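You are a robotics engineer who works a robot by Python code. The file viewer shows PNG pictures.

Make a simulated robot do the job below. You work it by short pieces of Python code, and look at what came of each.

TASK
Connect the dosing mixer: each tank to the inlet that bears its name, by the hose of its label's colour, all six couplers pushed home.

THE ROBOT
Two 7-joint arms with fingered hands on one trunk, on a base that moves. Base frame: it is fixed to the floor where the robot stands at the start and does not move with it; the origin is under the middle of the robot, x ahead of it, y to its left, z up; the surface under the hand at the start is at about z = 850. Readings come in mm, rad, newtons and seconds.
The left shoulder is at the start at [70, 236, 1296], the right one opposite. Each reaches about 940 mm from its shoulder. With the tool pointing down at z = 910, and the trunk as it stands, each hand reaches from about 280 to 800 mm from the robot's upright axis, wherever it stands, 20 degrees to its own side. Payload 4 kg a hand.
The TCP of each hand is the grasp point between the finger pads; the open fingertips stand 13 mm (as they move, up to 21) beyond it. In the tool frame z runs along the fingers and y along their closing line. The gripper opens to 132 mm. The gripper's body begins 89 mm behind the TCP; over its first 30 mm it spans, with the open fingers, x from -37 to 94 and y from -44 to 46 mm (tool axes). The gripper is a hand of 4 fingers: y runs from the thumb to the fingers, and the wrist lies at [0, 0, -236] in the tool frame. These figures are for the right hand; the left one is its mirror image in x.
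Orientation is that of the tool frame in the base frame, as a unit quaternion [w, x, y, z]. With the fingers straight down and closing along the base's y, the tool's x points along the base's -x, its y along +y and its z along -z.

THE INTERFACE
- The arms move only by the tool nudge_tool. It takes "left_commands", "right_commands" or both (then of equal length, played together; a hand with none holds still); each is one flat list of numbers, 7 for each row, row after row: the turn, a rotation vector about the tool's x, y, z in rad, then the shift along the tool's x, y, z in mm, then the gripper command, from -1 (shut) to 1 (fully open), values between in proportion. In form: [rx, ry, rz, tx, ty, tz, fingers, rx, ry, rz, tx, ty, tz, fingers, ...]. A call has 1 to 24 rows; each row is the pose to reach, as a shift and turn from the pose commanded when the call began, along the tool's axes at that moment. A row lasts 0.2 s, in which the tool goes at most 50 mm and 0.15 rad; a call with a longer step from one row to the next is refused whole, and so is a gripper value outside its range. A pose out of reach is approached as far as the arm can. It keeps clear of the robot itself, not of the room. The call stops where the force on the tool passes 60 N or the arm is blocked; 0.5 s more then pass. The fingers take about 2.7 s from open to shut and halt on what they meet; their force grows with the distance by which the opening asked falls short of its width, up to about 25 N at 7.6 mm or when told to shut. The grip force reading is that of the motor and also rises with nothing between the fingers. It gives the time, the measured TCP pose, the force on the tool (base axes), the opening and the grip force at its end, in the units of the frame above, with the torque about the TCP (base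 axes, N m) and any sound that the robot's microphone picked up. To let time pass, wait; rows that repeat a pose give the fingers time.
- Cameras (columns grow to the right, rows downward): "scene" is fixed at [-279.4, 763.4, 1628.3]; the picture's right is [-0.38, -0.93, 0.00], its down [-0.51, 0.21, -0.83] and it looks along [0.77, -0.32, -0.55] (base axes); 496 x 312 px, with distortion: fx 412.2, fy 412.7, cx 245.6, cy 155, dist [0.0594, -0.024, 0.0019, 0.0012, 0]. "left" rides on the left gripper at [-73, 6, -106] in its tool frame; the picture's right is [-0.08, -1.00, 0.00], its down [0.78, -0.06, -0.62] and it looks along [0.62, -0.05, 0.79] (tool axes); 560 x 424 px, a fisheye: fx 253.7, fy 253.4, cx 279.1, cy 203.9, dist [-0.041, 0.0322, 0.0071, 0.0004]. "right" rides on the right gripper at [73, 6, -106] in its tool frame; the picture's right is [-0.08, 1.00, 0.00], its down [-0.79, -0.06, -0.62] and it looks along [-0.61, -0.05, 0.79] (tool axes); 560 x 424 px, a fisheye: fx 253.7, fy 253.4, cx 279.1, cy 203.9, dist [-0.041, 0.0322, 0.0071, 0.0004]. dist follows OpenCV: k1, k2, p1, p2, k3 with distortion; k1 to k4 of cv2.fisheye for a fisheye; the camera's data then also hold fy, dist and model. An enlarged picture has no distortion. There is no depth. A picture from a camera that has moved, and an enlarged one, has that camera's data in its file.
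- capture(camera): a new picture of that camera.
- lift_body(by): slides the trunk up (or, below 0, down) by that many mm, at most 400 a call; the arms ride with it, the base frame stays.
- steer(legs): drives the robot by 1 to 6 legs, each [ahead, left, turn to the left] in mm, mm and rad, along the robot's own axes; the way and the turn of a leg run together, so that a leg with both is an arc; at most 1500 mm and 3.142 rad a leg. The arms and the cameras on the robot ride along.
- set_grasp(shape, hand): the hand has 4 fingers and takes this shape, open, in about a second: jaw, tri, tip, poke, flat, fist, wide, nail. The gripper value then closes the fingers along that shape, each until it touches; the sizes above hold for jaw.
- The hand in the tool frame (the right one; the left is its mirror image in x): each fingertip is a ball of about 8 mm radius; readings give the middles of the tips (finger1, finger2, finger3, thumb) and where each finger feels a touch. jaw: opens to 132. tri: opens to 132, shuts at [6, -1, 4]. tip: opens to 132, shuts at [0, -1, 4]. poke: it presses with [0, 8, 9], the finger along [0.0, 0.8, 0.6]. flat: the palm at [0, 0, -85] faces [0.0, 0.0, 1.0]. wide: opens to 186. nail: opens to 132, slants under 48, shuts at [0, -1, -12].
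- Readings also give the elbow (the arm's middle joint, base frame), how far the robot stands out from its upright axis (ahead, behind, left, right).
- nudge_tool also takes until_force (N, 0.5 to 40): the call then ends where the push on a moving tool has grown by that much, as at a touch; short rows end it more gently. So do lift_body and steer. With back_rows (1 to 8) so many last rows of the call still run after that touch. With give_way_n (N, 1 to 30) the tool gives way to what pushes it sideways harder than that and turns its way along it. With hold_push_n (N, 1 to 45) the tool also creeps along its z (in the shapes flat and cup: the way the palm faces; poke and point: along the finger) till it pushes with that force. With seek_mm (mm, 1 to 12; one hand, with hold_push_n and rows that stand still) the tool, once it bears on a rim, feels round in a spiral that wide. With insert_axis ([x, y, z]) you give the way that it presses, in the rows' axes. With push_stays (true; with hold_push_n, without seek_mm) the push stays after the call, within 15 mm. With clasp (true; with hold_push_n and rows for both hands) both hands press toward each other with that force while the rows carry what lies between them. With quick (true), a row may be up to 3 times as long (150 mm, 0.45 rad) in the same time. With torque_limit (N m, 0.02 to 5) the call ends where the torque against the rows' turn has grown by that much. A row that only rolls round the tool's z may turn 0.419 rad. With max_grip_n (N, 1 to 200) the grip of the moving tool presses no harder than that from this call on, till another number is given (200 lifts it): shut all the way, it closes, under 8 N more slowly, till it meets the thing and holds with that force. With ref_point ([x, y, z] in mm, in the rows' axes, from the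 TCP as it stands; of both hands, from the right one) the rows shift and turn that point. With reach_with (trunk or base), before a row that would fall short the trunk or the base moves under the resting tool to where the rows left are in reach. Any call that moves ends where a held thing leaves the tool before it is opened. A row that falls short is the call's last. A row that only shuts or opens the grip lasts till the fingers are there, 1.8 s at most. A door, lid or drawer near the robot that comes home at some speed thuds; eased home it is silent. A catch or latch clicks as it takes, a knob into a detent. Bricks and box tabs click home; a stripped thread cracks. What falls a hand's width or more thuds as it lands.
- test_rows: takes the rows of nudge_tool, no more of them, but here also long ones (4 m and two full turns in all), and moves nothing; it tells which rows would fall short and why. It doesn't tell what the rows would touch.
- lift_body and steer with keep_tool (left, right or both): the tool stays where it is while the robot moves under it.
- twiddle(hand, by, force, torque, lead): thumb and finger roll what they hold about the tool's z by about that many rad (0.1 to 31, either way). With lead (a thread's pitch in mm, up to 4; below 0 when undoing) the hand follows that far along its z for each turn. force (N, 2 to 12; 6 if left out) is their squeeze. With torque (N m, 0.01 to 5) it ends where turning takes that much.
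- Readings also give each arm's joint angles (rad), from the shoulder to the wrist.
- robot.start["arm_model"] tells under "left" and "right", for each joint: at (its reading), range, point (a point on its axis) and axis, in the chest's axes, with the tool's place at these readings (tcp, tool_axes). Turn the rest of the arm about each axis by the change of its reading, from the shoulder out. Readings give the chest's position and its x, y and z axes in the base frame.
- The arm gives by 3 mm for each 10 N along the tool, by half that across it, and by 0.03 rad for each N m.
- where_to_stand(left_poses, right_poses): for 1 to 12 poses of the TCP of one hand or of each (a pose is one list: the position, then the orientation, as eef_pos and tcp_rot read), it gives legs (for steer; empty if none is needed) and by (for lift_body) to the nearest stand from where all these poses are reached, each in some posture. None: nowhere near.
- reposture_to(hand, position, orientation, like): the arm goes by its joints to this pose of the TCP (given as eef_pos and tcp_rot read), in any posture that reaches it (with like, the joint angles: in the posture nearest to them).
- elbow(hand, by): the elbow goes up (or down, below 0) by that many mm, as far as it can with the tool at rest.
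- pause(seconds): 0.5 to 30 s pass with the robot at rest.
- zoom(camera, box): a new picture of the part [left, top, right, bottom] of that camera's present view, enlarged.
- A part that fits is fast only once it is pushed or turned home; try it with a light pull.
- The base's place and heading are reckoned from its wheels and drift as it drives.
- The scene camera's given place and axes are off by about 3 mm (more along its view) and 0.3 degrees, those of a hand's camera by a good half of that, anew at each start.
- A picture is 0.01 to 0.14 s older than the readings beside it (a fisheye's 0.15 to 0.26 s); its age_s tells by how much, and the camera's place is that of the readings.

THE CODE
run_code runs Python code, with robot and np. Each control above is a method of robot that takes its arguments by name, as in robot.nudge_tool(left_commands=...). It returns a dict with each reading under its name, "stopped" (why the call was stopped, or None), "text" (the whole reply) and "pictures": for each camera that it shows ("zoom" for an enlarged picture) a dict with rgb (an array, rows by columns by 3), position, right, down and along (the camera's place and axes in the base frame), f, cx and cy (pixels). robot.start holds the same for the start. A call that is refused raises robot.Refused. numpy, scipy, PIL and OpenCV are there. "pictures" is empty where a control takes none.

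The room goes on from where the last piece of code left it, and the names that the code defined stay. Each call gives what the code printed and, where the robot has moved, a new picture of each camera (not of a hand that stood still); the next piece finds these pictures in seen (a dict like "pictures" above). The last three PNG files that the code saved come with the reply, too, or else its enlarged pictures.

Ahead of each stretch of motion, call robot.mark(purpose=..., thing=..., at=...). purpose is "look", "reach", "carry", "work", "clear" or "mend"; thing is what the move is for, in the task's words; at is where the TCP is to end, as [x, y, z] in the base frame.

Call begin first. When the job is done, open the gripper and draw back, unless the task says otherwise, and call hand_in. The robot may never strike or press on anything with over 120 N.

Request:
begin()

```text
The code runs in /workdir/runs/start0.
time_s: 0.0
left_eef_pos: [362.9, 366.4, 1330.8]
left_tcp_rot: [0.002, 0.0, 1.0, -0.002]
left_contact_force: [-0.2, 0.3, -0.4]
left_wrist_torque: [0.0, 0.03, 0.0]
left_gripper_width: 131.8
left_grasp_force: 0.1
left_shape: jaw
left_fingertips: [[-22.6, 74.1, 5.2], [0.5, 74.3, 5.0], [23.4, 73.8, 4.3], [-0.4, -76.4, 4.6]]
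left_joint angles: [0.122, 2.559, 0.316, 1.955, -1.463, 1.065, -2.583]
left_elbow: [62.0, 416.5, 1594.0]
right_eef_pos: [407.8, 45.8, 1219.5]
right_tcp_rot: [0.0, 0.0, 1.0, -0.001]
right_contact_force: [0.7, 0.1, 0.1]
right_wrist_torque: [0.02, 0.01, 0.0]
right_gripper_width: 132.1
right_grasp_force: 0.0
right_shape: jaw
right_fingertips: [[22.5, 73.8, 5.0], [0.3, 73.8, 4.7], [-23.1, 73.7, 4.5], [-0.3, -74.0, 4.3]]
right_joint angles: [2.29, 0.106, -1.635, 1.749, -1.447, 0.703, 1.663]
right_elbow: [334.5, -240.2, 1525.5]
trunk travel left (down, up): [-775.0, 165.0]
robot x, y, heading: [0.2, -4.6, -0.006]
stands out: [463.0, 288.0, 501.0, 306.0]
chest position: [3.6, 1.5, 1295.8]
chest axes: [[1.0, 0.0, -0.0025], [0.0, 1.0, -0.0013], [0.0025, 0.0013, 1.0]]
at 0 s; pictures: scene, right, left
```

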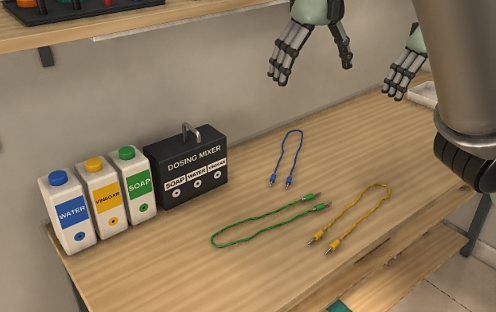

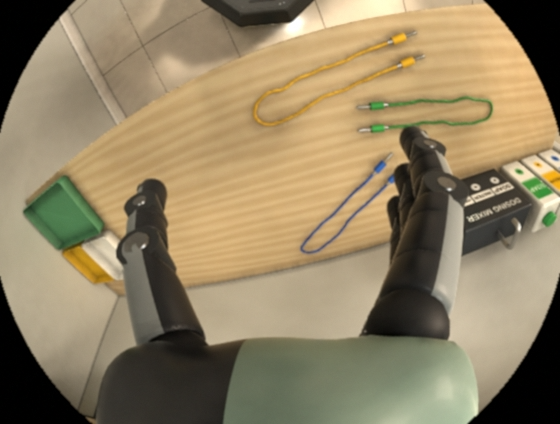

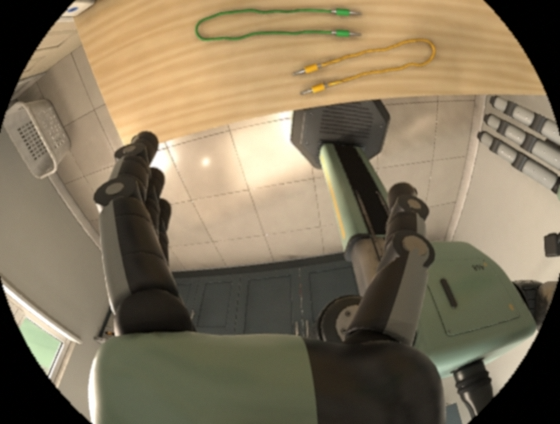

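```python
import numpy as np, json
from PIL import Image
print(robot.start.keys())
print(json.dumps(robot.start['arm_model'],default=lambda o:np.array(o).tolist())[:4000])
for k,v in robot.start['pictures'].items():
    print(k,{a:(b if a!='rgb' else b.shape) for a,b in v.items()})
z=robot.zoom(camera='scene',box=[30,120,240,260])
print(z['text'])
z1=z['pictures']['zoom']; print({a:(b if a!='rgb' else b.shape) for a,b in z1.items()})
z=robot.zoom(camera='scene',box=[200,110,410,270]); z2=z['pictures']['zoom']
```

```text
dict_keys(['stopped', 'text', 'time_s', 'left_eef_pos', 'left_tcp_rot', 'left_contact_force', 'left_wrist_torque', 'left_gripper_width', 'left_grasp_force', 'left_shape', 'left_fingertips', 'left_joint angles', 'left_elbow', 'right_eef_pos', 'right_tcp_rot', 'right_contact_force', 'right_wrist_torque', 'right_gripper_width', 'right_grasp_force', 'right_shape', 'right_fingertips', 'right_joint angles', 'right_elbow', 'trunk travel left (down, up)', 'robot x, y, heading', 'stands out', 'chest position', 'chest axes', 'pictures', 'arm_model'])
{"left": {"at": [0.12165, 2.55883, 0.31573, 1.95512, -1.46241, 1.06448, -2.58326], "range": [[-1.15192, 2.96706], [-0.40143, 2.56563], [-2.56563, 2.56563], [0.03491, 2.51327], [-1.46608, 1.46608], [-2.00713, 2.00713], [-3.00197, 3.00197]], "point": [[66.8, 160.5, 0.7], [66.8, 233.8, 0.8], [56.0, 291.0, 87.2], [59.8, 416.4, 297.8], [318.0, 304.2, 312.7], [354.7, 362.4, 274.9], [355.1, 362.3, 219.9]], "axis": [[0.0, -1.0, -0.0013], [0.9923, -0.0002, 0.1238], [0.1034, -0.5491, -0.8293], [0.3729, 0.7944, -0.4795], [-0.2499, -0.4117, -0.8764], [-0.848, 0.5299, -0.0072], [-0.0081, 0.0005, 1.0]], "slides": [false, false, false, false, false, false, false], "tcp": [356.6, 362.2, 38.6], "tool_axes": [[-1.0, 0.0001, -0.0081],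 [0.0001, 1.0, -0.0005], [0.0081, -0.0005, -1.0]]}, "right": {"at": [2.28987, 0.10664, -1.63537, 1.74865, -1.44601, 0.70389, 1.66347], "range": [[-1.15192, 2.96706], [-0.40143, 2.56563], [-2.56563, 2.56563], [0.03491, 2.51327], [-1.46608, 1.46608], [-2.00713, 2.00713], [-3.00197, 3.00197]], "point": [[66.8, -164.0, 0.2], [66.8, -237.3, 0.1], [144.6, -248.4, 68.6], [329.9, -243.4, 229.0], [350.4, 37.7, 223.2], [401.3, 42.5, 163.6], [401.5, 42.6, 108.6]], "axis": [[0.0, -1.0, -0.0013], [0.6606, 0.001, -0.7507], [0.7465, -0.1073, 0.6567], [-0.6541, 0.0632, 0.7538], [0.7563, 0.0698, 0.6504], [-0.0928, 0.9957, 0.001], [0.0042, 0.0014, -1.0]], "slides": [false, false, false, false, false, false, false], "tcp": [402.3, 42.9, -72.8], "tool_axes": [[-1.0, -0.0003, -0.0042], [-0.0003, 1.0, 0.0014], [0.0042, 0.0014, -1.0]]}}
scene {'position': array([-279.4,  763.4, 1628.3]), 'right': array([-0.3793, -0.9253,  0.    ]), 'down': array([-0.5094,  0.2088, -0.8348]), 'along': array([ 0.7724, -0.3167, -0.5505]), 'f': 412.2, 'cx': 245.6, 'cy': 155.0, 'fy': 412.7, 'dist': array([ 0.0594, -0.024 ,  0.0019,  0.0012,  0.    ]), 'model': 'radial', 'age_s': 0.089, 'rgb': (312, 496, 3)}
right {'position': array([ 333.7,   52.6, 1326.7]), 'right': array([7.70e-02, 9.97e-01, 2.00e-04]), 'down': array([ 0.7852, -0.0608,  0.6163]), 'along': array([ 0.6144, -0.0474, -0.7875]), 'f': 253.7, 'cx': 279.1, 'cy': 203.9, 'fy': 253.4, 'dist': array([-0.041 ,  0.0322,  0.0071,  0.0004]), 'model': 'fisheye', 'age_s': 0.219, 'rgb': (424, 560, 3)}
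left {'position': array([ 435.9,  371.3, 1436.1]), 'right': array([ 0.0785, -0.9969,  0.0023]), 'down': array([-0.7867, -0.0605,  0.6143]), 'along': array([-0.6123, -0.05  , -0.789 ]), 'f': 253.7, 'cx': 279.1, 'cy': 203.9, 'fy': 253.4, 'dist': array([-0.041 ,  0.0322,  0.0071,  0.0004]), 'model': 'fisheye', 'age_s': 0.187, 'rgb': (424, 560, 3)}
2.24 times; it has an f, cx and cy of its own
{'position': array([-279.4,  763.4, 1628.3]), 'right': array([-0.3793, -0.9253,  0.    ]), 'down': array([-0.5094,  0.2088, -0.8348]), 'along': array([ 0.7724, -0.3167, -0.5505]), 'f': 922.0, 'cx': 492.2, 'cy': 78.0, 'age_s': 0.089, 'rgb': (312, 496, 3)}
at 0 s; pictures: 002_zoom.png, 003_zoom.png
```

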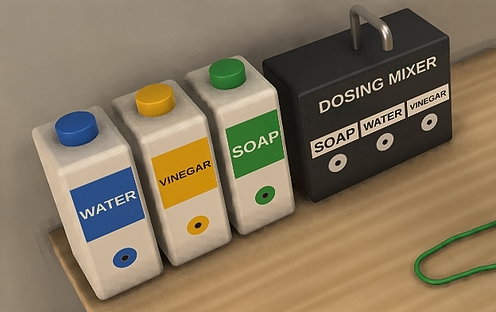

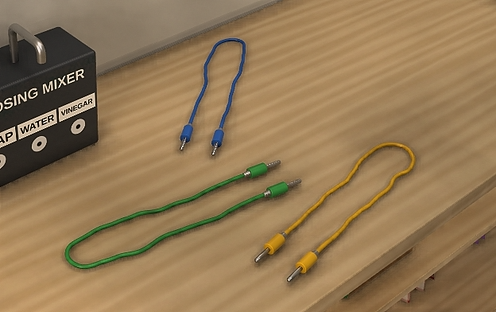

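```python
import cv2, os
Z={}
def zm(name,cam,box,scale=2):
    z=robot.zoom(camera=cam,box=box)['pictures']['zoom']; Z[name]=z
    im=Image.fromarray(z['rgb']); im=im.resize((im.width*scale,im.height*scale),Image.LANCZOS); im.save(name+'.png')
    print(name,{a:(b if a!='rgb' else b.shape) for a,b in z.items()})
    return z
zm('s_tanks','scene',[62,195,162,258])
zm('s_mixer','scene',[150,160,233,212])
zm('s_yel','scene',[285,215,368,267])
```

```text
s_tanks {'position': array([-279.4,  763.4, 1628.3]), 'right': array([-0.3793, -0.9253,  0.    ]), 'down': array([-0.5094,  0.2088, -0.8348]), 'along': array([ 0.7724, -0.3167, -0.5505]), 'f': 2047.4, 'cx': 905.9, 'cy': -195.8, 'age_s': 0.089, 'rgb': (312, 496, 3)}
s_mixer {'position': array([-279.4,  763.4, 1628.3]), 'right': array([-0.3793, -0.9253,  0.    ]), 'down': array([-0.5094,  0.2088, -0.8348]), 'along': array([ 0.7724, -0.3167, -0.5505]), 'f': 2469.5, 'cx': 571.3, 'cy': -29.4, 'age_s': 0.089, 'rgb': (312, 496, 3)}
s_yel {'position': array([-279.4,  763.4, 1628.3]), 'right': array([-0.3793, -0.9253,  0.    ]), 'down': array([-0.5094,  0.2088, -0.8348]), 'along': array([ 0.7724, -0.3167, -0.5505]), 'f': 2482.1, 'cx': -235.8, 'cy': -357.7, 'age_s': 0.089, 'rgb': (312, 496, 3)}
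at 0 s; pictures: s_tanks.png, s_mixer.png, s_yel.png
```

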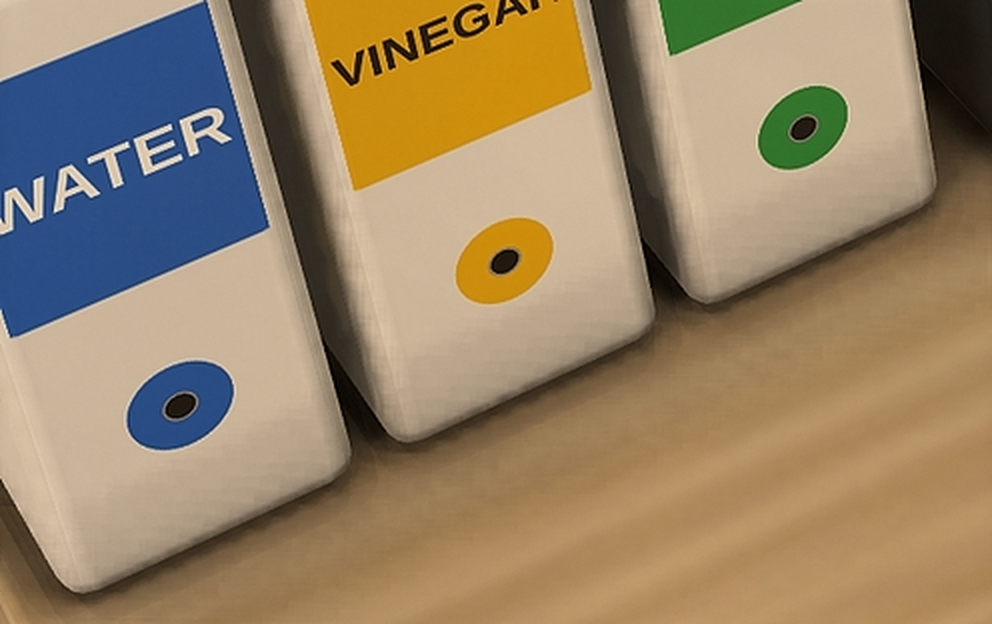

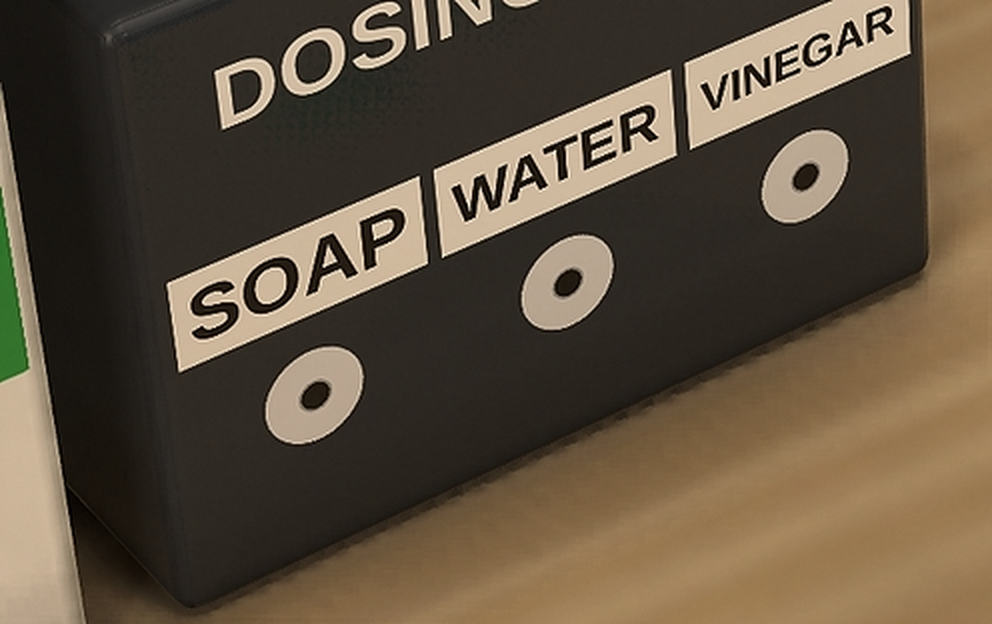

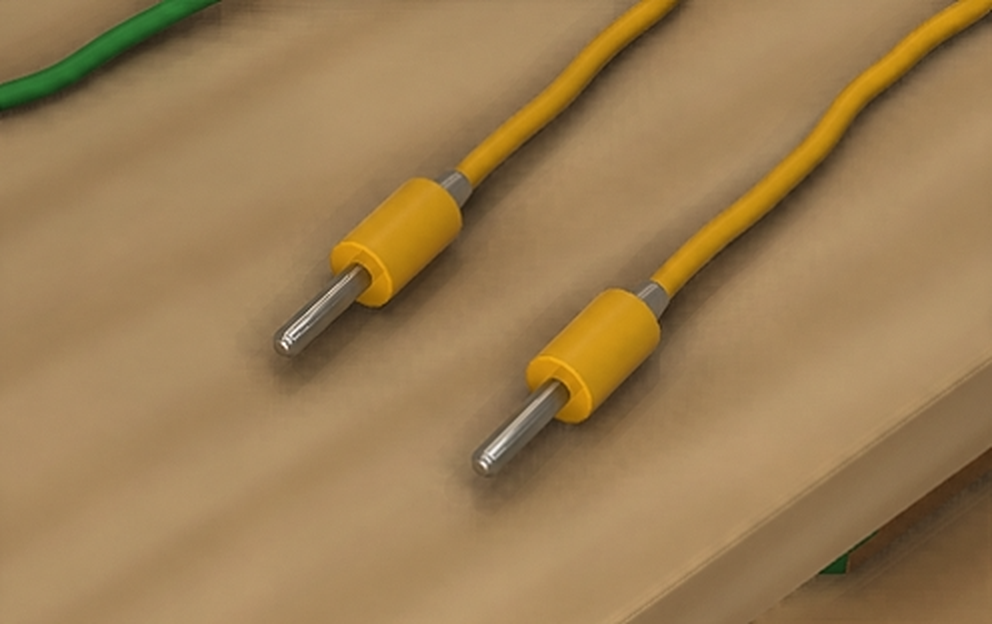

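```python
zm('s_gb','scene',[255,165,338,217])
zm('r_coup','right',[340,20,450,150])
zm('r_mix','right',[450,130,560,240])
```

```text
s_gb {'position': array([-279.4,  763.4, 1628.3]), 'right': array([-0.3793, -0.9253,  0.    ]), 'down': array([-0.5094,  0.2088, -0.8348]), 'along': array([ 0.7724, -0.3167, -0.5505]), 'f': 2474.2, 'cx': -56.5, 'cy': -59.6, 'age_s': 0.089, 'rgb': (312, 496, 3)}
r_coup {'position': array([ 333.7,   52.6, 1326.7]), 'right': array([7.70e-02, 9.97e-01, 2.00e-04]), 'down': array([ 0.7852, -0.0608,  0.6163]), 'along': array([ 0.6144, -0.0474, -0.7875]), 'f': 621.7, 'cx': -121.5, 'cy': 697.3, 'age_s': 0.219, 'rgb': (560, 560, 3)}
r_mix {'position': array([ 333.7,   52.6, 1326.7]), 'right': array([7.70e-02, 9.97e-01, 2.00e-04]), 'down': array([ 0.7852, -0.0608,  0.6163]), 'along': array([ 0.6144, -0.0474, -0.7875]), 'f': 233.6, 'cx': 58.9, 'cy': 500.7, 'age_s': 0.219, 'rgb': (560, 560, 3)}
at 0 s; pictures: s_gb.png, r_coup.png, r_mix.png
```

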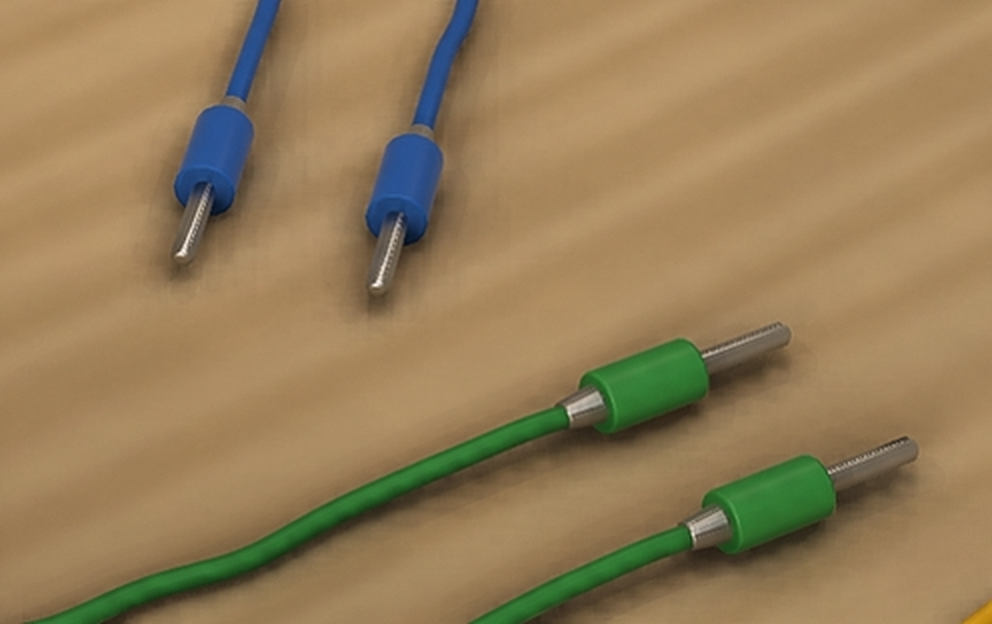

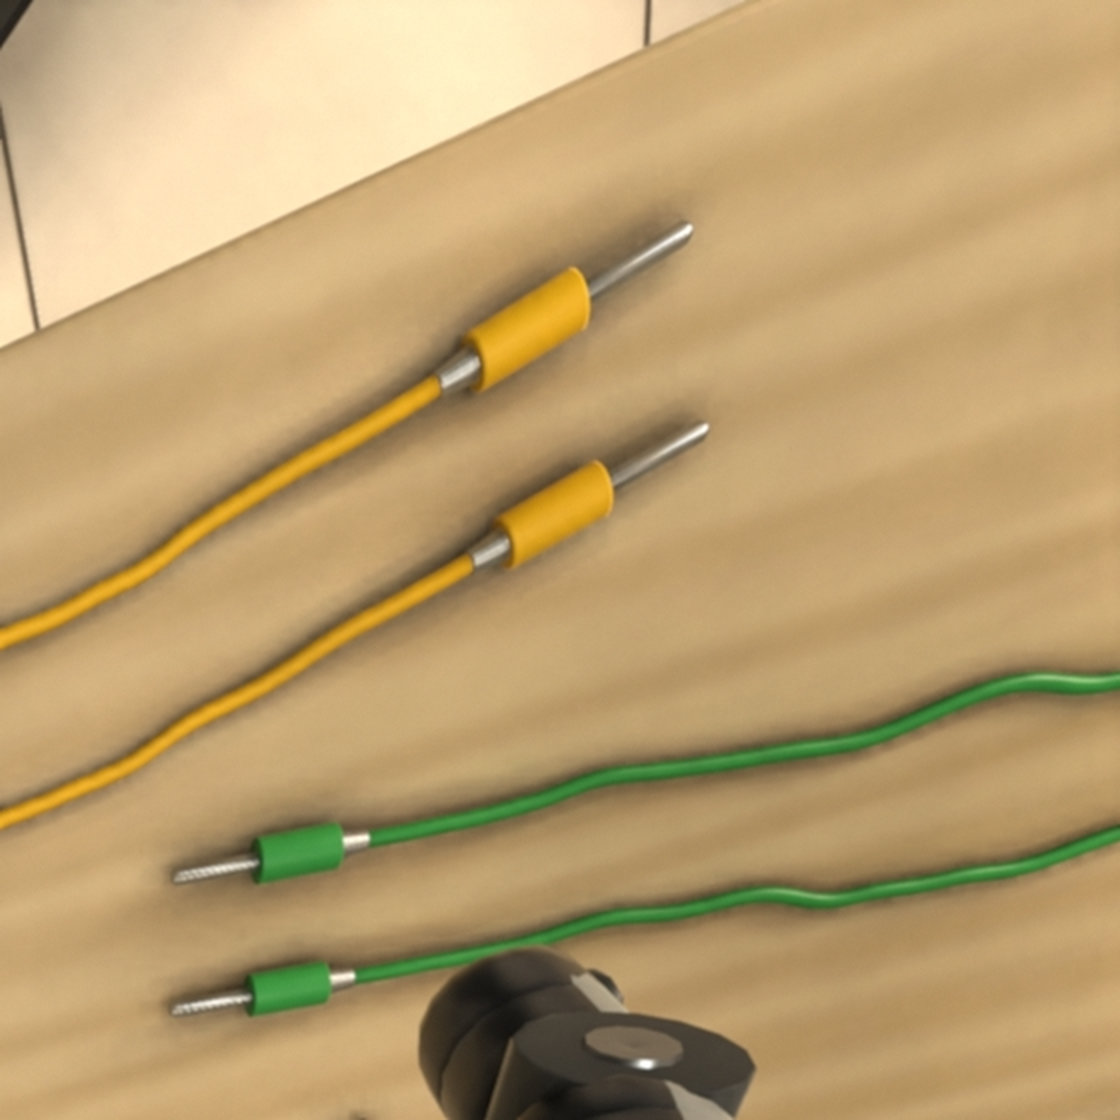

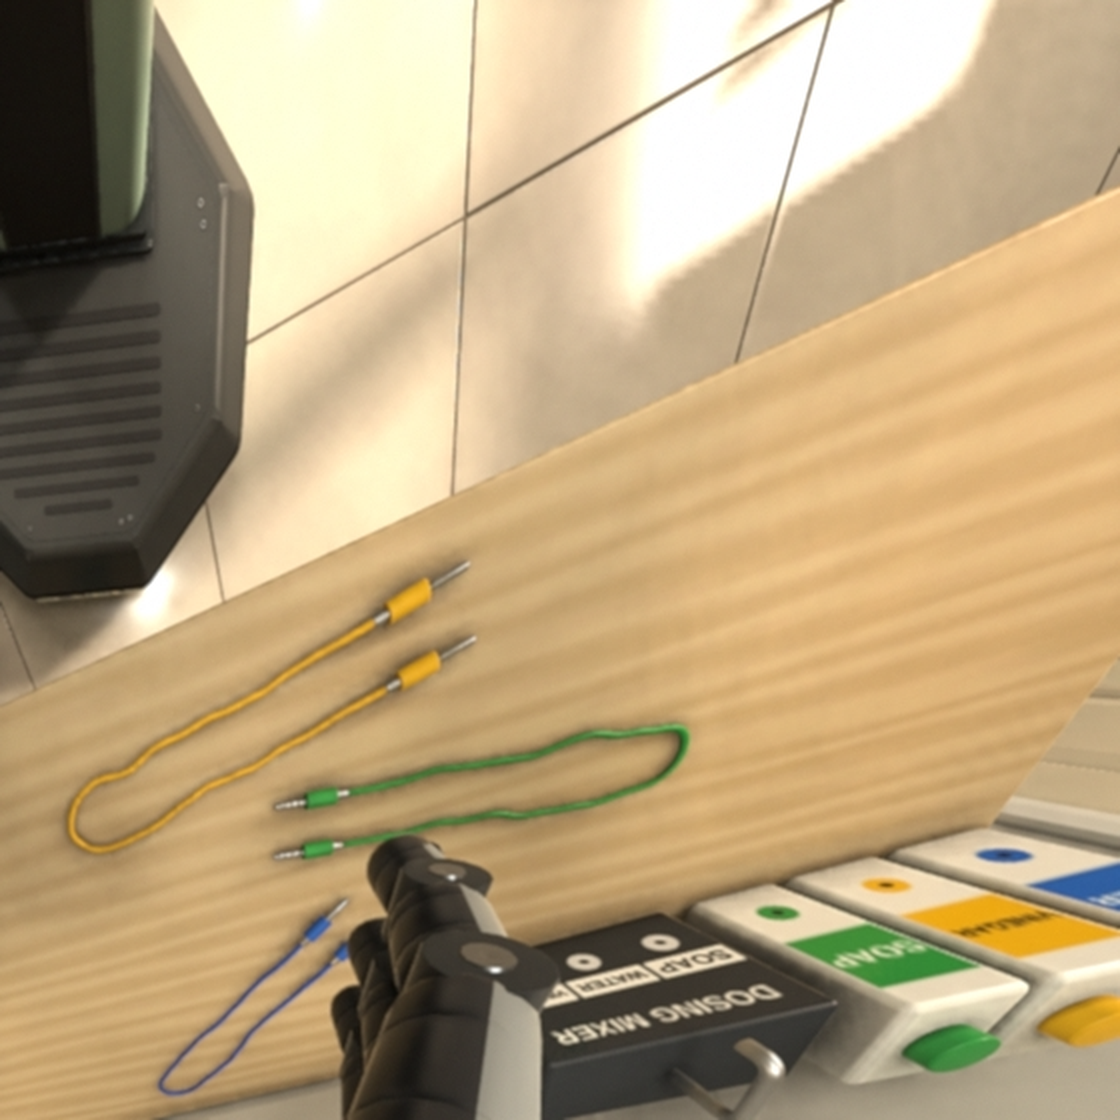

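```python
from scipy.spatial.transform import Rotation as Rot
def ray(p,u,v):
    u=float(u);v=float(v)
    m=p.get('model')
    if m is None:
        x=(u-p['cx'])/p['f']; y=(v-p['cy'])/p['f']
    else:
        K=np.array([[p['f'],0,p['cx']],[0,p['fy'],p['cy']],[0,0,1]])
        pt=np.array([[[u,v]]],float)
        if m=='fisheye': x,y=cv2.fisheye.undistortPoints(pt,K,np.array(p['dist'],float))[0,0]
        else: x,y=cv2.undistortPoints(pt,K,np.array(p['dist'],float))[0,0]
    d=x*np.array(p['right'])+y*np.array(p['down'])+np.array(p['along'])
    return np.array(p['position'],float),d/np.linalg.norm(d)
def proj(p,X):
    d=np.array(X,float)-p['position']; c=np.array([d@p['right'],d@p['down'],d@p['along']])
    m=p.get('model')
    if m is None: return np.array([p['cx']+p['f']*c[0]/c[2],p['cy']+p['f']*c[1]/c[2]])
    K=np.array([[p['f'],0,p['cx']],[0,p['fy'],p['cy']],[0,0,1]])
    if m=='fisheye':
        r=np.hypot(c[0],c[1]); th=np.arctan2(r,c[2]); k=p['dist']
        td=th*(1+k[0]*th**2+k[1]*th**4+k[2]*th**6+k[3]*th**8)
        return np.array([p['cx']+p['f']*td*c[0]/r,p['cy']+p['fy']*td*c[1]/r])
    return cv2.projectPoints(c.reshape(1,1,3),np.zeros(3),np.zeros(3),K,np.array(p['dist'],float))[0].ravel()
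def onz(r,z): o,d=r; return o+d*(z-o[2])/d[2]
def tri(rs):
    A=np.zeros((3,3));b=np.zeros(3)
    for o,d in rs:
        M=np.eye(3)-np.outer(d,d);A+=M;b+=M@o
    X=np.linalg.solve(A,b)
    return X,[float(np.round(np.linalg.norm(np.cross(X-o,d)),1)) for o,d in rs]
def r2(name,u,v,s=2): # pixel in upscaled picture
    return ray(Z[name],(u+.5)/s-.5,(v+.5)/s-.5)
np.set_printoptions(precision=1,suppress=True)
print('blue',tri([r2('s_tanks',180,405),r2('r_mix',1004,855)]))
print('yel',tri([r2('s_tanks',504,261),r2('r_mix',886,885)]))
print('grn',tri([r2('s_tanks',803,127),r2('r_mix',777,912)]))
print('m soap',tri([r2('s_mixer',315,395),r2('r_mix',660,942)]))
print('m water',tri([r2('s_mixer',567,282),r2('r_mix',583,961)]))
print('ytip1',tri([r2('s_yel',484,466),r2('r_coup',690,230)]))
print('ytip2',tri([r2('s_yel',285,346),r2('r_coup',706,430)]))
print('yrear1',tri([r2('s_yel',662,288),r2('r_coup',440,383)]))
print('yrear2',tri([r2('s_yel',464,178),r2('r_coup',474,561)]))
print('gtip1',tri([r2('s_gb',912,449),r2('r_coup',176,877)]))
print('gtip2',tri([r2('s_gb',786,333),r2('r_coup',174,1009)]))
print('grear1',tri([r2('s_gb',690,535),r2('r_coup',368,839)]))
print('grear2',tri([r2('s_gb',565,414),r2('r_coup',354,976)]))
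for n,pts in [('s_tanks',[(80,592),(350,470),(400,441),(654,322),(706,303),(934,195)]),('s_mixer',[(190,606),(926,265)])]:
    for q in pts: print(n,q,onz(r2(n,*q),850))
zm('l_coup','left',[280,0,380,100])
```

```text
blue (array([556.4, 857.2, 904. ]), [1.4, 1.4])
yel (array([579.7, 776. , 903.9]), [1.4, 1.4])
grn (array([602.6, 694.4, 904. ]), [1.8, 1.8])
m soap (array([629.5, 598.9, 904.2]), [1.5, 1.5])
m water (array([648.6, 531.8, 904. ]), [1.9, 1.9])
ytip1 (array([311.6, 309.2, 863.4]), [0.6, 0.6])
ytip2 (array([356.6, 330.3, 863.7]), [0.5, 0.5])
yrear1 (array([339.4, 248.6, 865.7]), [0.7, 0.7])
yrear2 (array([384. , 270.2, 866. ]), [0.4, 0.4])
gtip1 (array([472. , 191.1, 864.5]), [0.4, 0.4])
gtip2 (array([520.5, 196.5, 865.4]), [0.0, 0.0])
grear1 (array([464.2, 256.2, 865.1]), [0.2, 0.2])
grear2 (array([513.2, 262. , 865.5]), [0.3, 0.3])
s_tanks (80, 592) [560.7 892.8 850. ]
s_tanks (350, 470) [579.  825.2 850. ]
s_tanks (400, 441) [584.9 811.9 850. ]
s_tanks (654, 322) [605.3 742.6 850. ]
s_tanks (706, 303) [607.5 728.2 850. ]
s_tanks (934, 195) [627.7 660.8 850. ]
s_mixer (190, 606) [633.1 634.2 850. ]
s_mixer (926, 265) [692.6 426.  850. ]
l_coup {'position': array([ 435.9,  371.3, 1436.1]), 'right': array([ 0.1, -1. ,  0. ]), 'down': array([-0.8, -0.1,  0.6]), 'along': array([-0.6, -0.1, -0.8]), 'f': 796.5, 'cx': 53.8, 'cy': 908.3, 'age_s': 0.187, 'rgb': (560, 560, 3)}
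at 0 s; pictures: l_coup.png
```

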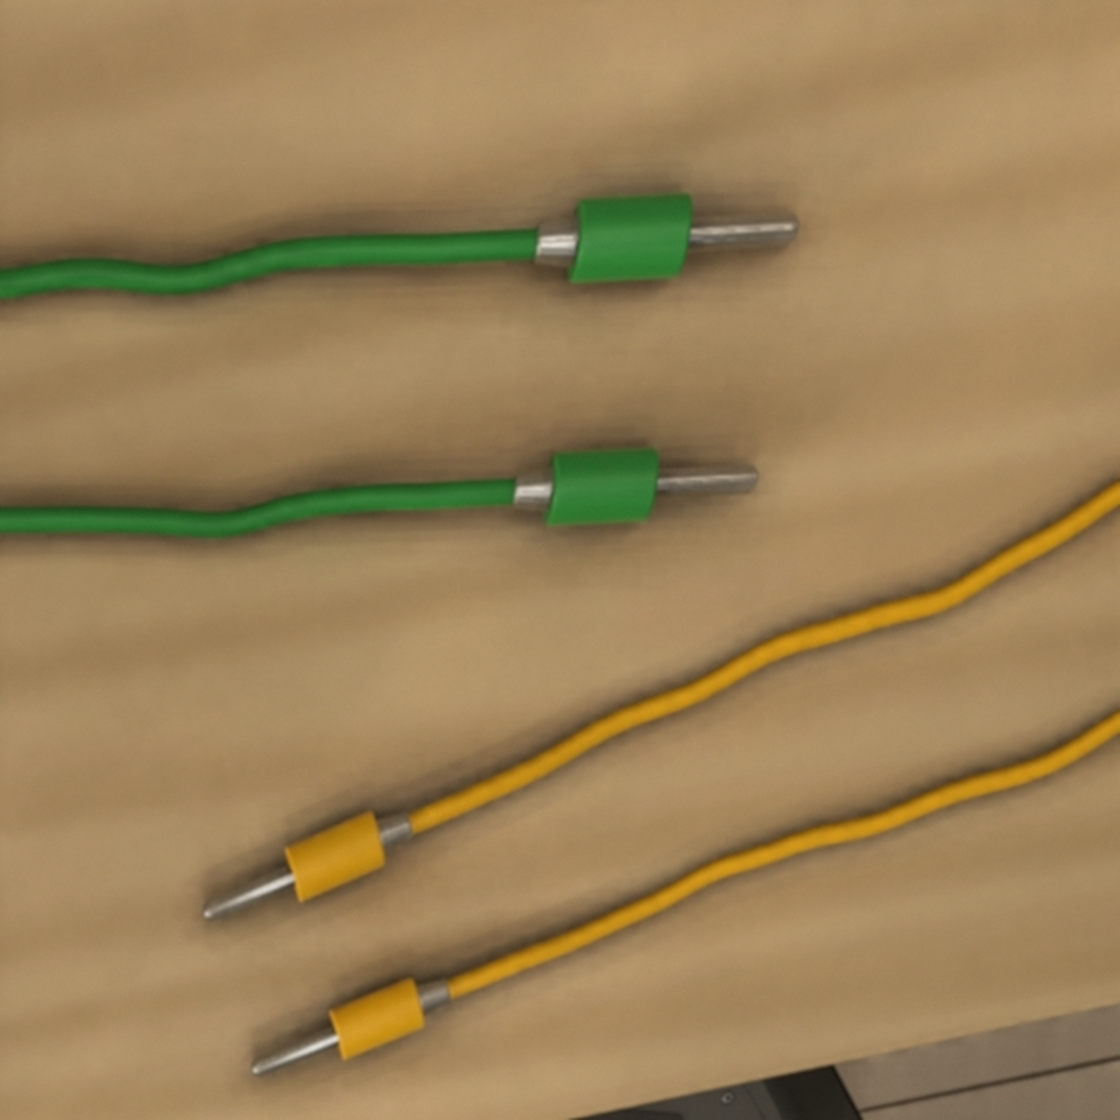

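```python
np.set_printoptions(precision=2,suppress=True)
P0={k:v for k,v in robot.start['pictures'].items()}
print('ytip1',tri([r2('s_yel',484,466),r2('r_coup',690,230),r2('l_coup',256,1070)]))
print('ytip2',tri([r2('s_yel',285,346),r2('r_coup',706,430),r2('l_coup',208,913)]))
print('yrear1',tri([r2('s_yel',662,288),r2('r_coup',440,383),r2('l_coup',449,990)]))
print('yrear2',tri([r2('s_yel',464,178),r2('r_coup',474,561),r2('l_coup',411,825)]))
print('gtip1',tri([r2('s_gb',912,449),r2('r_coup',176,877),r2('l_coup',755,478)]))
print('gtip2',tri([r2('s_gb',786,333),r2('r_coup',174,1009),r2('l_coup',795,229)]))
print('grear1',tri([r2('s_gb',690,535),r2('r_coup',368,839),r2('l_coup',515,492)]))
print('grear2',tri([r2('s_gb',565,414),r2('r_coup',354,976),r2('l_coup',537,245)]))
# diameter
def angd(a,b,X): return np.arccos(a[1]@b[1])*np.linalg.norm(X-a[0])
print('dia',angd(r2('l_coup',636,197),r2('l_coup',626,280),np.array([516,235,865])),angd(r2('r_coup',300,831),r2('r_coup',304,876),np.array([468,230,865])))
for q in [(798,229),(688,236),(577,243),(537,245)]: print(onz(r2('l_coup',*q),865))
for q in [(182,257),(205,192),(236,100),(377,289),(397,222),(423,128)]: print('blue',onz(r2('s_gb',*q),865))
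zm('s_all','scene',[0,0,496,312],2)
zm('s_shelf','scene',[0,0,200,126],2)
zm('s_edge','scene',[280,170,496,306],2)
```

```text
ytip1 (array([311.1 , 309.79, 863.68]), [0.7, 1.0, 1.1])
ytip2 (array([355.87, 331.02, 864.06]), [0.6, 1.2, 1.3])
yrear1 (array([339.39, 249.76, 865.06]), [1.7, 0.7, 1.9])
yrear2 (array([383.81, 271.26, 865.64]), [1.3, 0.8, 1.7])
gtip1 (array([471.8 , 192.17, 863.99]), [1.3, 0.9, 1.9])
gtip2 (array([520.39, 197.77, 864.67]), [1.4, 1.1, 2.3])
grear1 (array([463.82, 257.45, 864.81]), [1.3, 1.1, 2.1])
grear2 (array([512.58, 263.27, 865.29]), [1.2, 1.4, 2.3])
dia 15.200131883012638 14.92153917376649
[519.9  199.44 865.  ]
[516.42 227.14 865.  ]
[512.92 255.2  865.  ]
[511.75 265.36 865.  ]
blue [604.85 320.85 865.  ]
blue [627.17 303.89 865.  ]
blue [660.34 279.17 865.  ]
blue [574.65 281.43 865.  ]
blue [597.27 264.23 865.  ]
blue [630.65 239.48 865.  ]
s_all {'position': array([-279.4,  763.4, 1628.3]), 'right': array([-0.38, -0.93,  0.  ]), 'down': array([-0.51,  0.21, -0.83]), 'along': array([ 0.77, -0.32, -0.55]), 'f': 415.4, 'cx': 246.1, 'cy': 155.1, 'age_s': 0.089, 'rgb': (312, 496, 3)}
s_shelf {'position': array([-279.4,  763.4, 1628.3]), 'right': array([-0.38, -0.93,  0.  ]), 'down': array([-0.51,  0.21, -0.83]), 'along': array([ 0.77, -0.32, -0.55]), 'f': 1026.3, 'cx': 605.5, 'cy': 383.0, 'age_s': 0.089, 'rgb': (312, 496, 3)}
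s_edge {'position': array([-279.4,  763.4, 1628.3]), 'right': array([-0.38, -0.93,  0.  ]), 'down': array([-0.51,  0.21, -0.83]), 'along': array([ 0.77, -0.32, -0.55]), 'f': 951.9, 'cx': -74.7, 'cy': -33.4, 'age_s': 0.089, 'rgb': (312, 496, 3)}
at 0 s; pictures: s_all.png, s_shelf.png, s_edge.png
```

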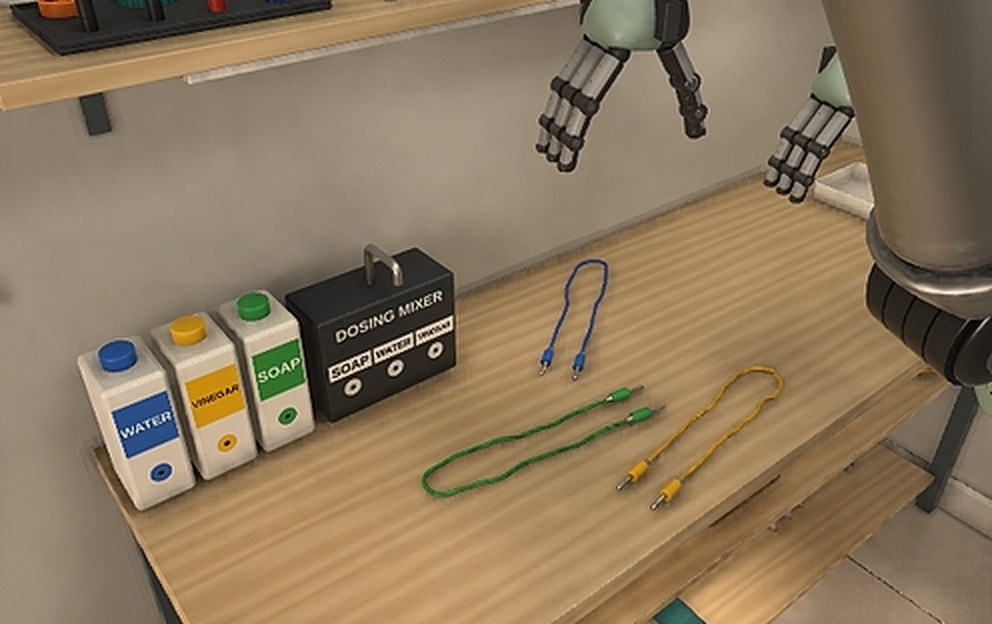

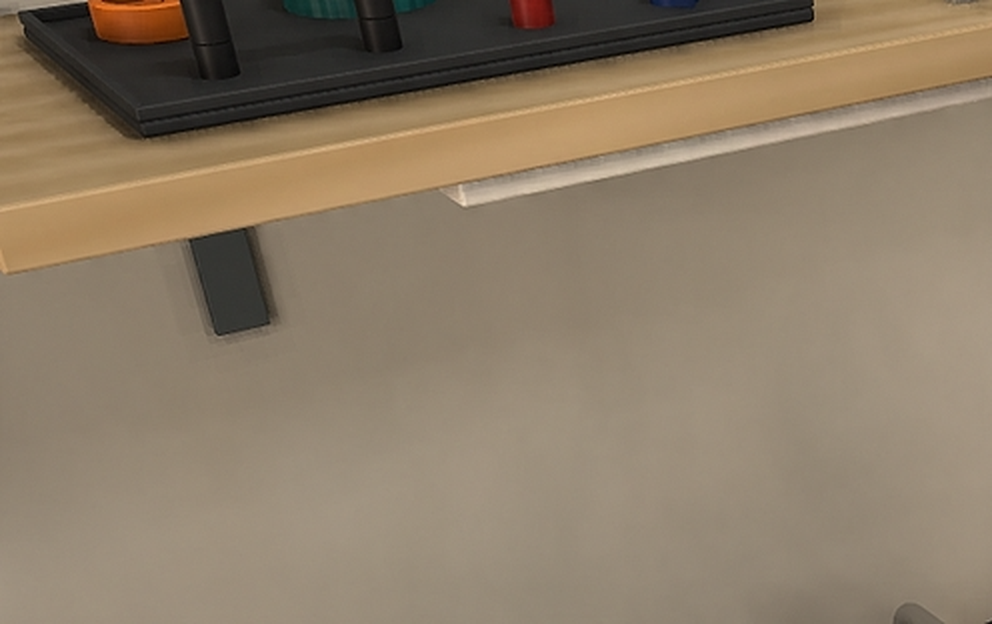

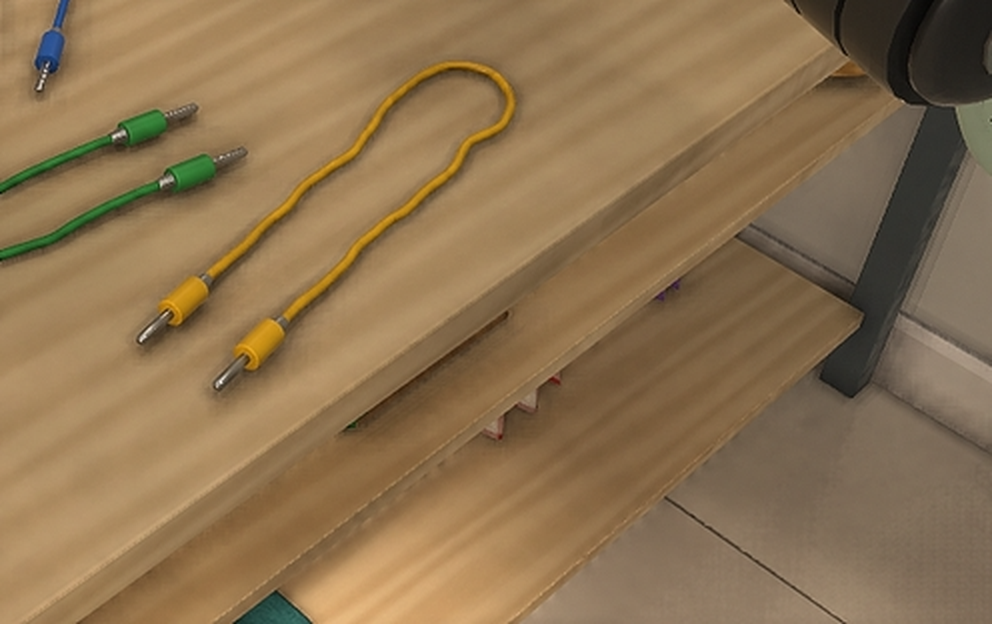

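```python
yawB=np.arctan2(857.2-531.8,556.4-648.6)-np.pi/2
print(np.degrees(yawB))
nB=np.array([np.cos(yawB),np.sin(yawB),0]); lB=np.array([-np.sin(yawB),np.cos(yawB),0]); up=np.array([0,0,1.])
def uw(X): return np.array([X@nB,X@lB,X[2]])
def xyz(u,w,z): return u*nB+w*lB+z*up
for q in [(25,620),(340,405),(830,50)]: print('front',uw(onz(r2('s_edge',*q),857)))
for q in [(93,450),(185,622),(470,300),(770,178)]: print('edge',uw(onz(r2('s_all',*q),857)))
def onu(r,u): o,d=r; return o+d*(u-o@nB)/(d@nB)
print('bracket',uw(onu(r2('s_shelf',245,328),900)))
for u in (600,650,700): print('shelf',uw(onu(r2('s_shelf',5,272),u)),uw(onu(r2('s_shelf',990,78),u)))
for q in [(103,395),(222,318),(318,322),(453,272)]: print('top',uw(onu(r2('s_all',*q),772)))
H={'blue':[(549,345),(557,330),(566,303),(567,285),(578,265),(597,260),(606,266),(604,287),(594,310),(590,335),(583,351)],
'green':[(607,400),(560,421),(525,435),(480,445),(440,463),(425,478),(428,491),(445,495),(490,480),(520,465),(560,447),(590,430),(628,419)],
'yellow':[(648,461),(685,425),(715,400),(730,380),(755,368),(775,373),(781,388),(760,408),(735,430),(705,453),(682,479)]}
for k,v in H.items():
    P=np.array([uw(onz(r2('s_all',*q),860)) for q in v]); print(k,np.linalg.norm(np.diff(P,axis=0),axis=1).sum()); print(P[:,:2].round().tolist())
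for n_,X in dict(y1=(311.1,309.8,864),y2=(355.9,331,864),g1=(471.8,192.2,864),g2=(520.4,197.8,864),b1=(604.9,320.9,865),b2=(574.7,281.4,865)).items(): print(n_,uw(np.array(X)))
print(uw(np.array([0.2,-4.6,0])))
```

```text
15.81973725690125
front [341.75 389.72 857.  ]
front [337.67 165.6  857.  ]
front [ 340.66 -342.26  857.  ]
edge [923.54 721.57 857.  ]
edge [585.32 724.4  857.  ]
edge [909.94  98.8  857.  ]
edge [ 900.74 -727.97  857.  ]
bracket [ 900.    609.87 1284.5 ]
shelf [ 600.    731.52 1422.92] [ 600.    396.66 1422.58]
shelf [ 650.    725.53 1407.37] [ 650.    365.33 1407.01]
shelf [ 700.    719.54 1391.83] [ 700.    334.   1391.44]
top [ 772.    707.57 1042.12]
top [ 772.    561.16 1084.44]
top [ 772.    442.47 1029.02]
top [ 772.    228.98 1025.28]
blue 599.9927033167337
[[724.0, 82.0], [747.0, 45.0], [798.0, -21.0], [840.0, -62.0], [879.0, -125.0], [871.0, -166.0], [845.0, -163.0], [795.0, -109.0], [752.0, -44.0], [704.0, 12.0], [679.0, 51.0]]
green 638.6111872874986
[[570.0, 106.0], [577.0, 190.0], [585.0, 248.0], [608.0, 308.0], [613.0, 370.0], [602.0, 401.0], [581.0, 411.0], [562.0, 398.0], [548.0, 338.0], [545.0, 290.0], [538.0, 226.0], [538.0, 170.0], [522.0, 113.0]]
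yellow 607.8789968556302
[[446.0, 153.0], [464.0, 59.0], [473.0, -17.0], [490.0, -71.0], [485.0, -125.0], [459.0, -138.0], [431.0, -115.0], [422.0, -53.0], [414.0, 13.0], [410.0, 82.0], [397.0, 143.0]]
y1 [383.77 213.26 864.  ]
y2 [432.65 221.44 864.  ]
g1 [506.33  56.3  864.  ]
g2 [554.61  48.44 864.  ]
b1 [669.47 143.84 865.  ]
b2 [629.65 114.07 865.  ]
[-1.06 -4.48  0.  ]
at 0 s; pictures: none, as the robot has not moved
```

```python
from scipy.optimize import least_squares
AM=robot.start['arm_model']
def rod(a,t):
    K=np.array([[0,-a[2],a[1]],[a[2],0,-a[0]],[-a[1],a[0],0]]); return np.eye(3)+np.sin(t)*K+(1-np.cos(t))*K@K
MD={h:dict(at=np.array(AM[h]['at']),rg=np.array(AM[h]['range']),pt=np.array(AM[h]['point']),ax=np.array([np.array(a)/np.linalg.norm(a) for a in AM[h]['axis']]),tcp=np.array(AM[h]['tcp']),R=np.array(AM[h]['tool_axes']).T) for h in ('left','right')}
def fk(h,q,full=False):
    m=MD[h];R=np.eye(3);t=np.zeros(3);pts=[];axs=[]
    for i in range(7):
        pts.append(R@m['pt'][i]+t);axs.append(R@m['ax'][i])
        Ri=rod(m['ax'][i],q[i]-m['at'][i]); ti=m['pt'][i]-Ri@m['pt'][i]
        t=R@ti+t;R=R@Ri
    p=R@m['tcp']+t;Rt=R@m['R']
    return (p,Rt,np.array(pts),np.array(axs)) if full else (p,Rt)
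def ik(h,p,R,q0,it=60,center=0.0):
    m=MD[h];q=np.clip(np.array(q0,float),m['rg'][:,0],m['rg'][:,1]);mid=m['rg'].mean(1);half=(m['rg'][:,1]-m['rg'][:,0])/2
    for k in range(it):
        pp,RR,pts,axs=fk(h,q,True)
        e=np.r_[(p-pp)/300,Rot.from_matrix(R@RR.T).as_rotvec()]
        J=np.vstack([np.cross(axs,pp-pts).T/300,axs.T])
        Jp=J.T@np.linalg.inv(J@J.T+1e-3*np.eye(6))
        dq=Jp@e
        if center and k<it-10:
            s=(q-mid)/half; dq+=(np.eye(7)-np.linalg.pinv(J)@J)@(-center*s**5/half)
        dq*=min(1,0.4/(np.abs(dq).max()+1e-9))
        q=np.clip(q+dq,m['rg'][:,0],m['rg'][:,1])
    pp,RR=fk(h,q);err=np.linalg.norm(p-pp)+300*Rot.from_matrix(R@RR.T).magnitude()
    return q,err,np.minimum(q-m['rg'][:,0],m['rg'][:,1]-q).min()
def toolR(h,head,tilt,roll=0):
    # head: coupler heading (rad), tilt back (rad), roll>0 raises the fingers' side
    a=np.array([np.cos(head),np.sin(head),0]); z=np.sin(tilt)*a-np.cos(tilt)*up
    left=np.cross(up,a); y=left if h=='right' else -left
    R=np.c_[np.cross(y,z),y,z]
    return rod(a,roll if h=='right' else -roll)@R
for h in MD: print(h,fk(h,np.zeros(7),True)[2].round().tolist(),fk(h,np.zeros(7)))
d=np.radians
T={'g2':(560,82,865,-99),'g1':(512,90,865,-99),'b1':(690,116,865,127),'b2':(650,87,865,127),'y2':(438,187,865,99),'y1':(389,180,865,99),
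   'Tb':(750,672,904,0),'Ty':(750,588,904,0),'Tg':(750,503,904,0),'Ms':(750,404,904,0),'Mw':(750,334,904,0),'Mv':(750,264,904,0)}
rng=np.random.default_rng(0)
def best(h,p,R,n=6):
    out=[]
    for k in range(n):
        m=MD[h];q0=m['rg'].mean(1)+(rng.random(7)-.5)*(m['rg'][:,1]-m['rg'][:,0])*0.7
        q,e,mg=ik(h,p,R,q0,50,0.5)
        if e<2: out.append((mg,q))
    return max(out,key=lambda x:x[0]) if out else None
import time;t0=time.time()
for wb,zc in [(260,1296),(260,1200)]:
  print('stand',wb,zc)
  for k,(u,w,z,hd) in T.items():
    for h in ('left','right'):
        p=np.array([u-0-3.6,w-wb-3,z-zc]);R=toolR(h,d(hd),d(35))
        b=best(h,p,R)
        print(k,h,None if b is None else (round(b[0],2),b[1],fk(h,b[1],True)[2][3].round()))
print(time.time()-t0)
```

```text
left [[67.0, 160.0, 1.0], [67.0, 234.0, 1.0], [67.0, 234.0, -103.0], [99.0, 234.0, -346.0], [68.0, 235.0, -627.0], [68.0, 235.0, -705.0], [69.0, 235.0, -760.0]] (array([  69.13,  235.1 , -941.48]), array([[-0.,  1.,  0.],
       [ 1.,  0.,  0.],
       [ 0.,  0., -1.]]))
right [[67.0, -164.0, 0.0], [67.0, -237.0, 0.0], [67.0, -237.0, -104.0], [99.0, -237.0, -347.0], [68.0, -236.0, -627.0], [68.0, -236.0, -706.0], [69.0, -236.0, -761.0]] (array([  69.11, -236.07, -942.34]), array([[-0.,  1.,  0.],
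       [ 1.,  0.,  0.],
       [ 0.,  0., -1.]]))
stand 260 1296
g2 left (np.float64(0.4), array([ 1.31, -0.  , -1.72,  0.99, -0.85,  0.27, -0.7 ]), array([402., 203., -92.]))
g2 right None
g1 left (np.float64(0.52), array([ 1.23,  0.12, -1.59,  1.25, -0.91,  0.08, -0.67]), array([ 395.,  243., -116.]))
g1 right None
b1 left None
b1 right None
b2 left None
b2 right (np.float64(0.18), array([ 1.07, -0.03,  0.41,  0.35,  0.24, -1.83,  2.15]), array([ 386., -240., -141.]))
y2 left None
y2 right (np.float64(0.54), array([ 1.13,  0.84, -1.54,  1.87, -0.93,  0.07, -0.81]), array([ 299., -475., -107.]))
y1 left None
y1 right (np.float64(0.49), array([ 0.99,  0.92, -1.42,  2.02, -0.97, -0.02, -0.8 ]), array([ 265., -496., -124.]))
Tb left (np.float64(0.75), array([ 1.32,  0.88, -1.6 ,  1.19, -0.71, -0.23,  0.22]), array([304., 482., -60.]))
Tb right None
Ty left (np.float64(0.64), array([ 1.18,  0.79, -1.35,  1.28, -0.83, -0.45,  0.23]), array([317., 458., -92.]))
Ty right None
Tg left (np.float64(0.56), array([ 1.1 ,  0.64, -1.2 ,  1.3 , -0.91, -0.64,  0.26]), array([ 337.,  418., -122.]))
Tg right None
Ms left (np.float64(0.58), array([ 0.64,  0.18, -0.4 ,  1.33, -0.57, -1.24, -0.63]), array([ 296.,  284., -257.]))
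Ms right (np.float64(0.07), array([ 1.03, -0.33, -0.89,  0.58, -0.28, -1.08, -0.39]), array([ 351., -100., -148.]))
Mw left (np.float64(0.52), array([ 1.28,  0.29, -1.48,  1.15, -0.95, -0.67,  0.6 ]), array([395., 303., -94.]))
Mw right (np.float64(0.3), array([ 1.07, -0.1 , -1.04,  0.83, -0.72, -1.04,  0.08]), array([ 375., -176., -150.]))
Mv left (np.float64(0.49), array([ 0.98,  0.09, -0.94,  1.05, -0.8 , -1.07,  0.07]), array([ 367.,  239., -176.]))
Mv right (np.float64(0.5), array([ 1.2 ,  0.1 , -1.32,  0.99, -0.95, -0.8 ,  0.49]), array([ 395., -240., -117.]))
stand 260 1200
g2 left (np.float64(0.46), array([ 1.46,  0.06, -1.64,  1.17, -0.95,  0.28, -0.57]), array([413., 224., -39.]))
g2 right None
g1 left (np.float64(0.56), array([ 1.48,  0.16, -1.68,  1.43, -0.88,  0.2 , -0.42]), array([413., 258., -34.]))
g1 right None
b1 left None
b1 right None
b2 left None
b2 right None
y2 left None
y2 right (np.float64(0.48), array([ 1.38,  0.9 , -1.57,  2.02, -0.99,  0.18, -0.6 ]), array([ 304., -489.,  -46.]))
y1 left None
y1 right (np.float64(0.32), array([ 1.31,  0.98, -1.52,  2.19, -1.  ,  0.11, -0.56]), array([ 278., -509.,  -55.]))
Tb left (np.float64(0.53), array([ 0.72,  0.13,  0.48,  1.34, -0.7 , -1.47, -1.36]), array([ 315.,  293., -237.]))
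Tb right None
Ty left (np.float64(0.55), array([ 1.58,  0.82, -1.71,  1.4 , -0.92, -0.29,  0.5 ]), array([325., 468.,  -0.]))
Ty right None
Tg left (np.float64(0.46), array([ 1.55,  0.68, -1.64,  1.42, -1.  , -0.4 ,  0.64]), array([356., 428.,  -8.]))
Tg right None
Ms left (np.float64(0.46), array([ 0.74,  0.06, -0.17,  1.39, -0.94, -1.47, -0.48]), array([ 324.,  251., -234.]))
Ms right (np.float64(0.1), array([ 1.17, -0.3 , -0.82,  0.7 , -0.68, -1.22, -0.08]), array([ 374., -112., -107.]))
Mw left (np.float64(0.37), array([ 1.58,  0.29, -1.7 ,  1.26, -1.09, -0.45,  0.9 ]), array([408., 304.,   1.]))
Mw right (np.float64(0.27), array([ 1.58, -0.14, -1.74,  0.85, -1.11, -0.38,  0.95]), array([ 407., -160.,    0.]))
Mv left (np.float64(0.36), array([ 0.89, -0.04, -0.52,  1.2 , -0.8 , -1.42, -0.26]), array([ 354.,  205., -195.]))
Mv right (np.float64(0.37), array([ 0.93, -0.03, -0.55,  1.16, -0.9 , -1.39, -0.14]), array([ 362., -209., -184.]))
13.58816385269165
at 0 s; pictures: none, as the robot has not moved
```

```python
robot.mark(purpose='reach',thing='hose coupler',at=[520,230,868])
r=robot.set_grasp(shape='tip',hand='right'); print(r['text'])
zm('s_hand','scene',[370,15,453,110],2)
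```

```text
time_s: 0.9
left_eef_pos: [362.7, 366.3, 1330.9]
left_tcp_rot: [0.001, 0.0, 1.0, -0.002]
left_contact_force: [0.3, 0.6, 0.5]
left_wrist_torque: [-0.01, 0.02, -0.04]
left_gripper_width: 131.8
left_grasp_force: 0.0
left_shape: jaw
left_fingertips: [[-22.6, 74.1, 5.2], [0.5, 74.3, 5.0], [23.4, 73.8, 4.3], [-0.4, -76.4, 4.6]]
left_joint angles: [0.122, 2.559, 0.316, 1.955, -1.463, 1.066, -2.585]
left_elbow: [63.1, 417.6, 1593.3]
right_eef_pos: [407.5, 45.6, 1219.8]
right_tcp_rot: [-0.001, 0.0, 1.0, -0.001]
right_contact_force: [0.1, -0.4, -1.0]
right_wrist_torque: [-0.03, -0.04, -0.01]
right_gripper_width: 132.2
right_grasp_force: 0.0
right_shape: tip
right_fingertips: [[22.9, 99.2, -10.3], [0.3, 73.8, 4.7], [-23.3, 99.7, -10.5], [-0.1, -75.8, 4.0]]
right_joint angles: [2.292, 0.106, -1.635, 1.749, -1.447, 0.705, 1.663]
right_elbow: [334.5, -240.2, 1525.5]
trunk travel left (down, up): [-775.0, 165.0]
robot x, y, heading: [0.2, -4.6, -0.006]
stands out: [463.0, 288.0, 501.0, 306.0]
chest position: [3.6, 1.5, 1295.8]
chest axes: [[1.0, 0.0, -0.0025], [0.0, 1.0, -0.0013], [0.0025, 0.0013, 1.0]]
s_hand {'position': array([-279.4,  763.4, 1628.3]), 'right': array([-0.38, -0.93,  0.  ]), 'down': array([-0.51,  0.21, -0.83]), 'along': array([ 0.77, -0.32, -0.55]), 'f': 1366.1, 'cx': -294.5, 'cy': 458.9, 'age_s': 0.053, 'rgb': (312, 496, 3)}
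at 1 s; pictures: scene, s_hand.png
```

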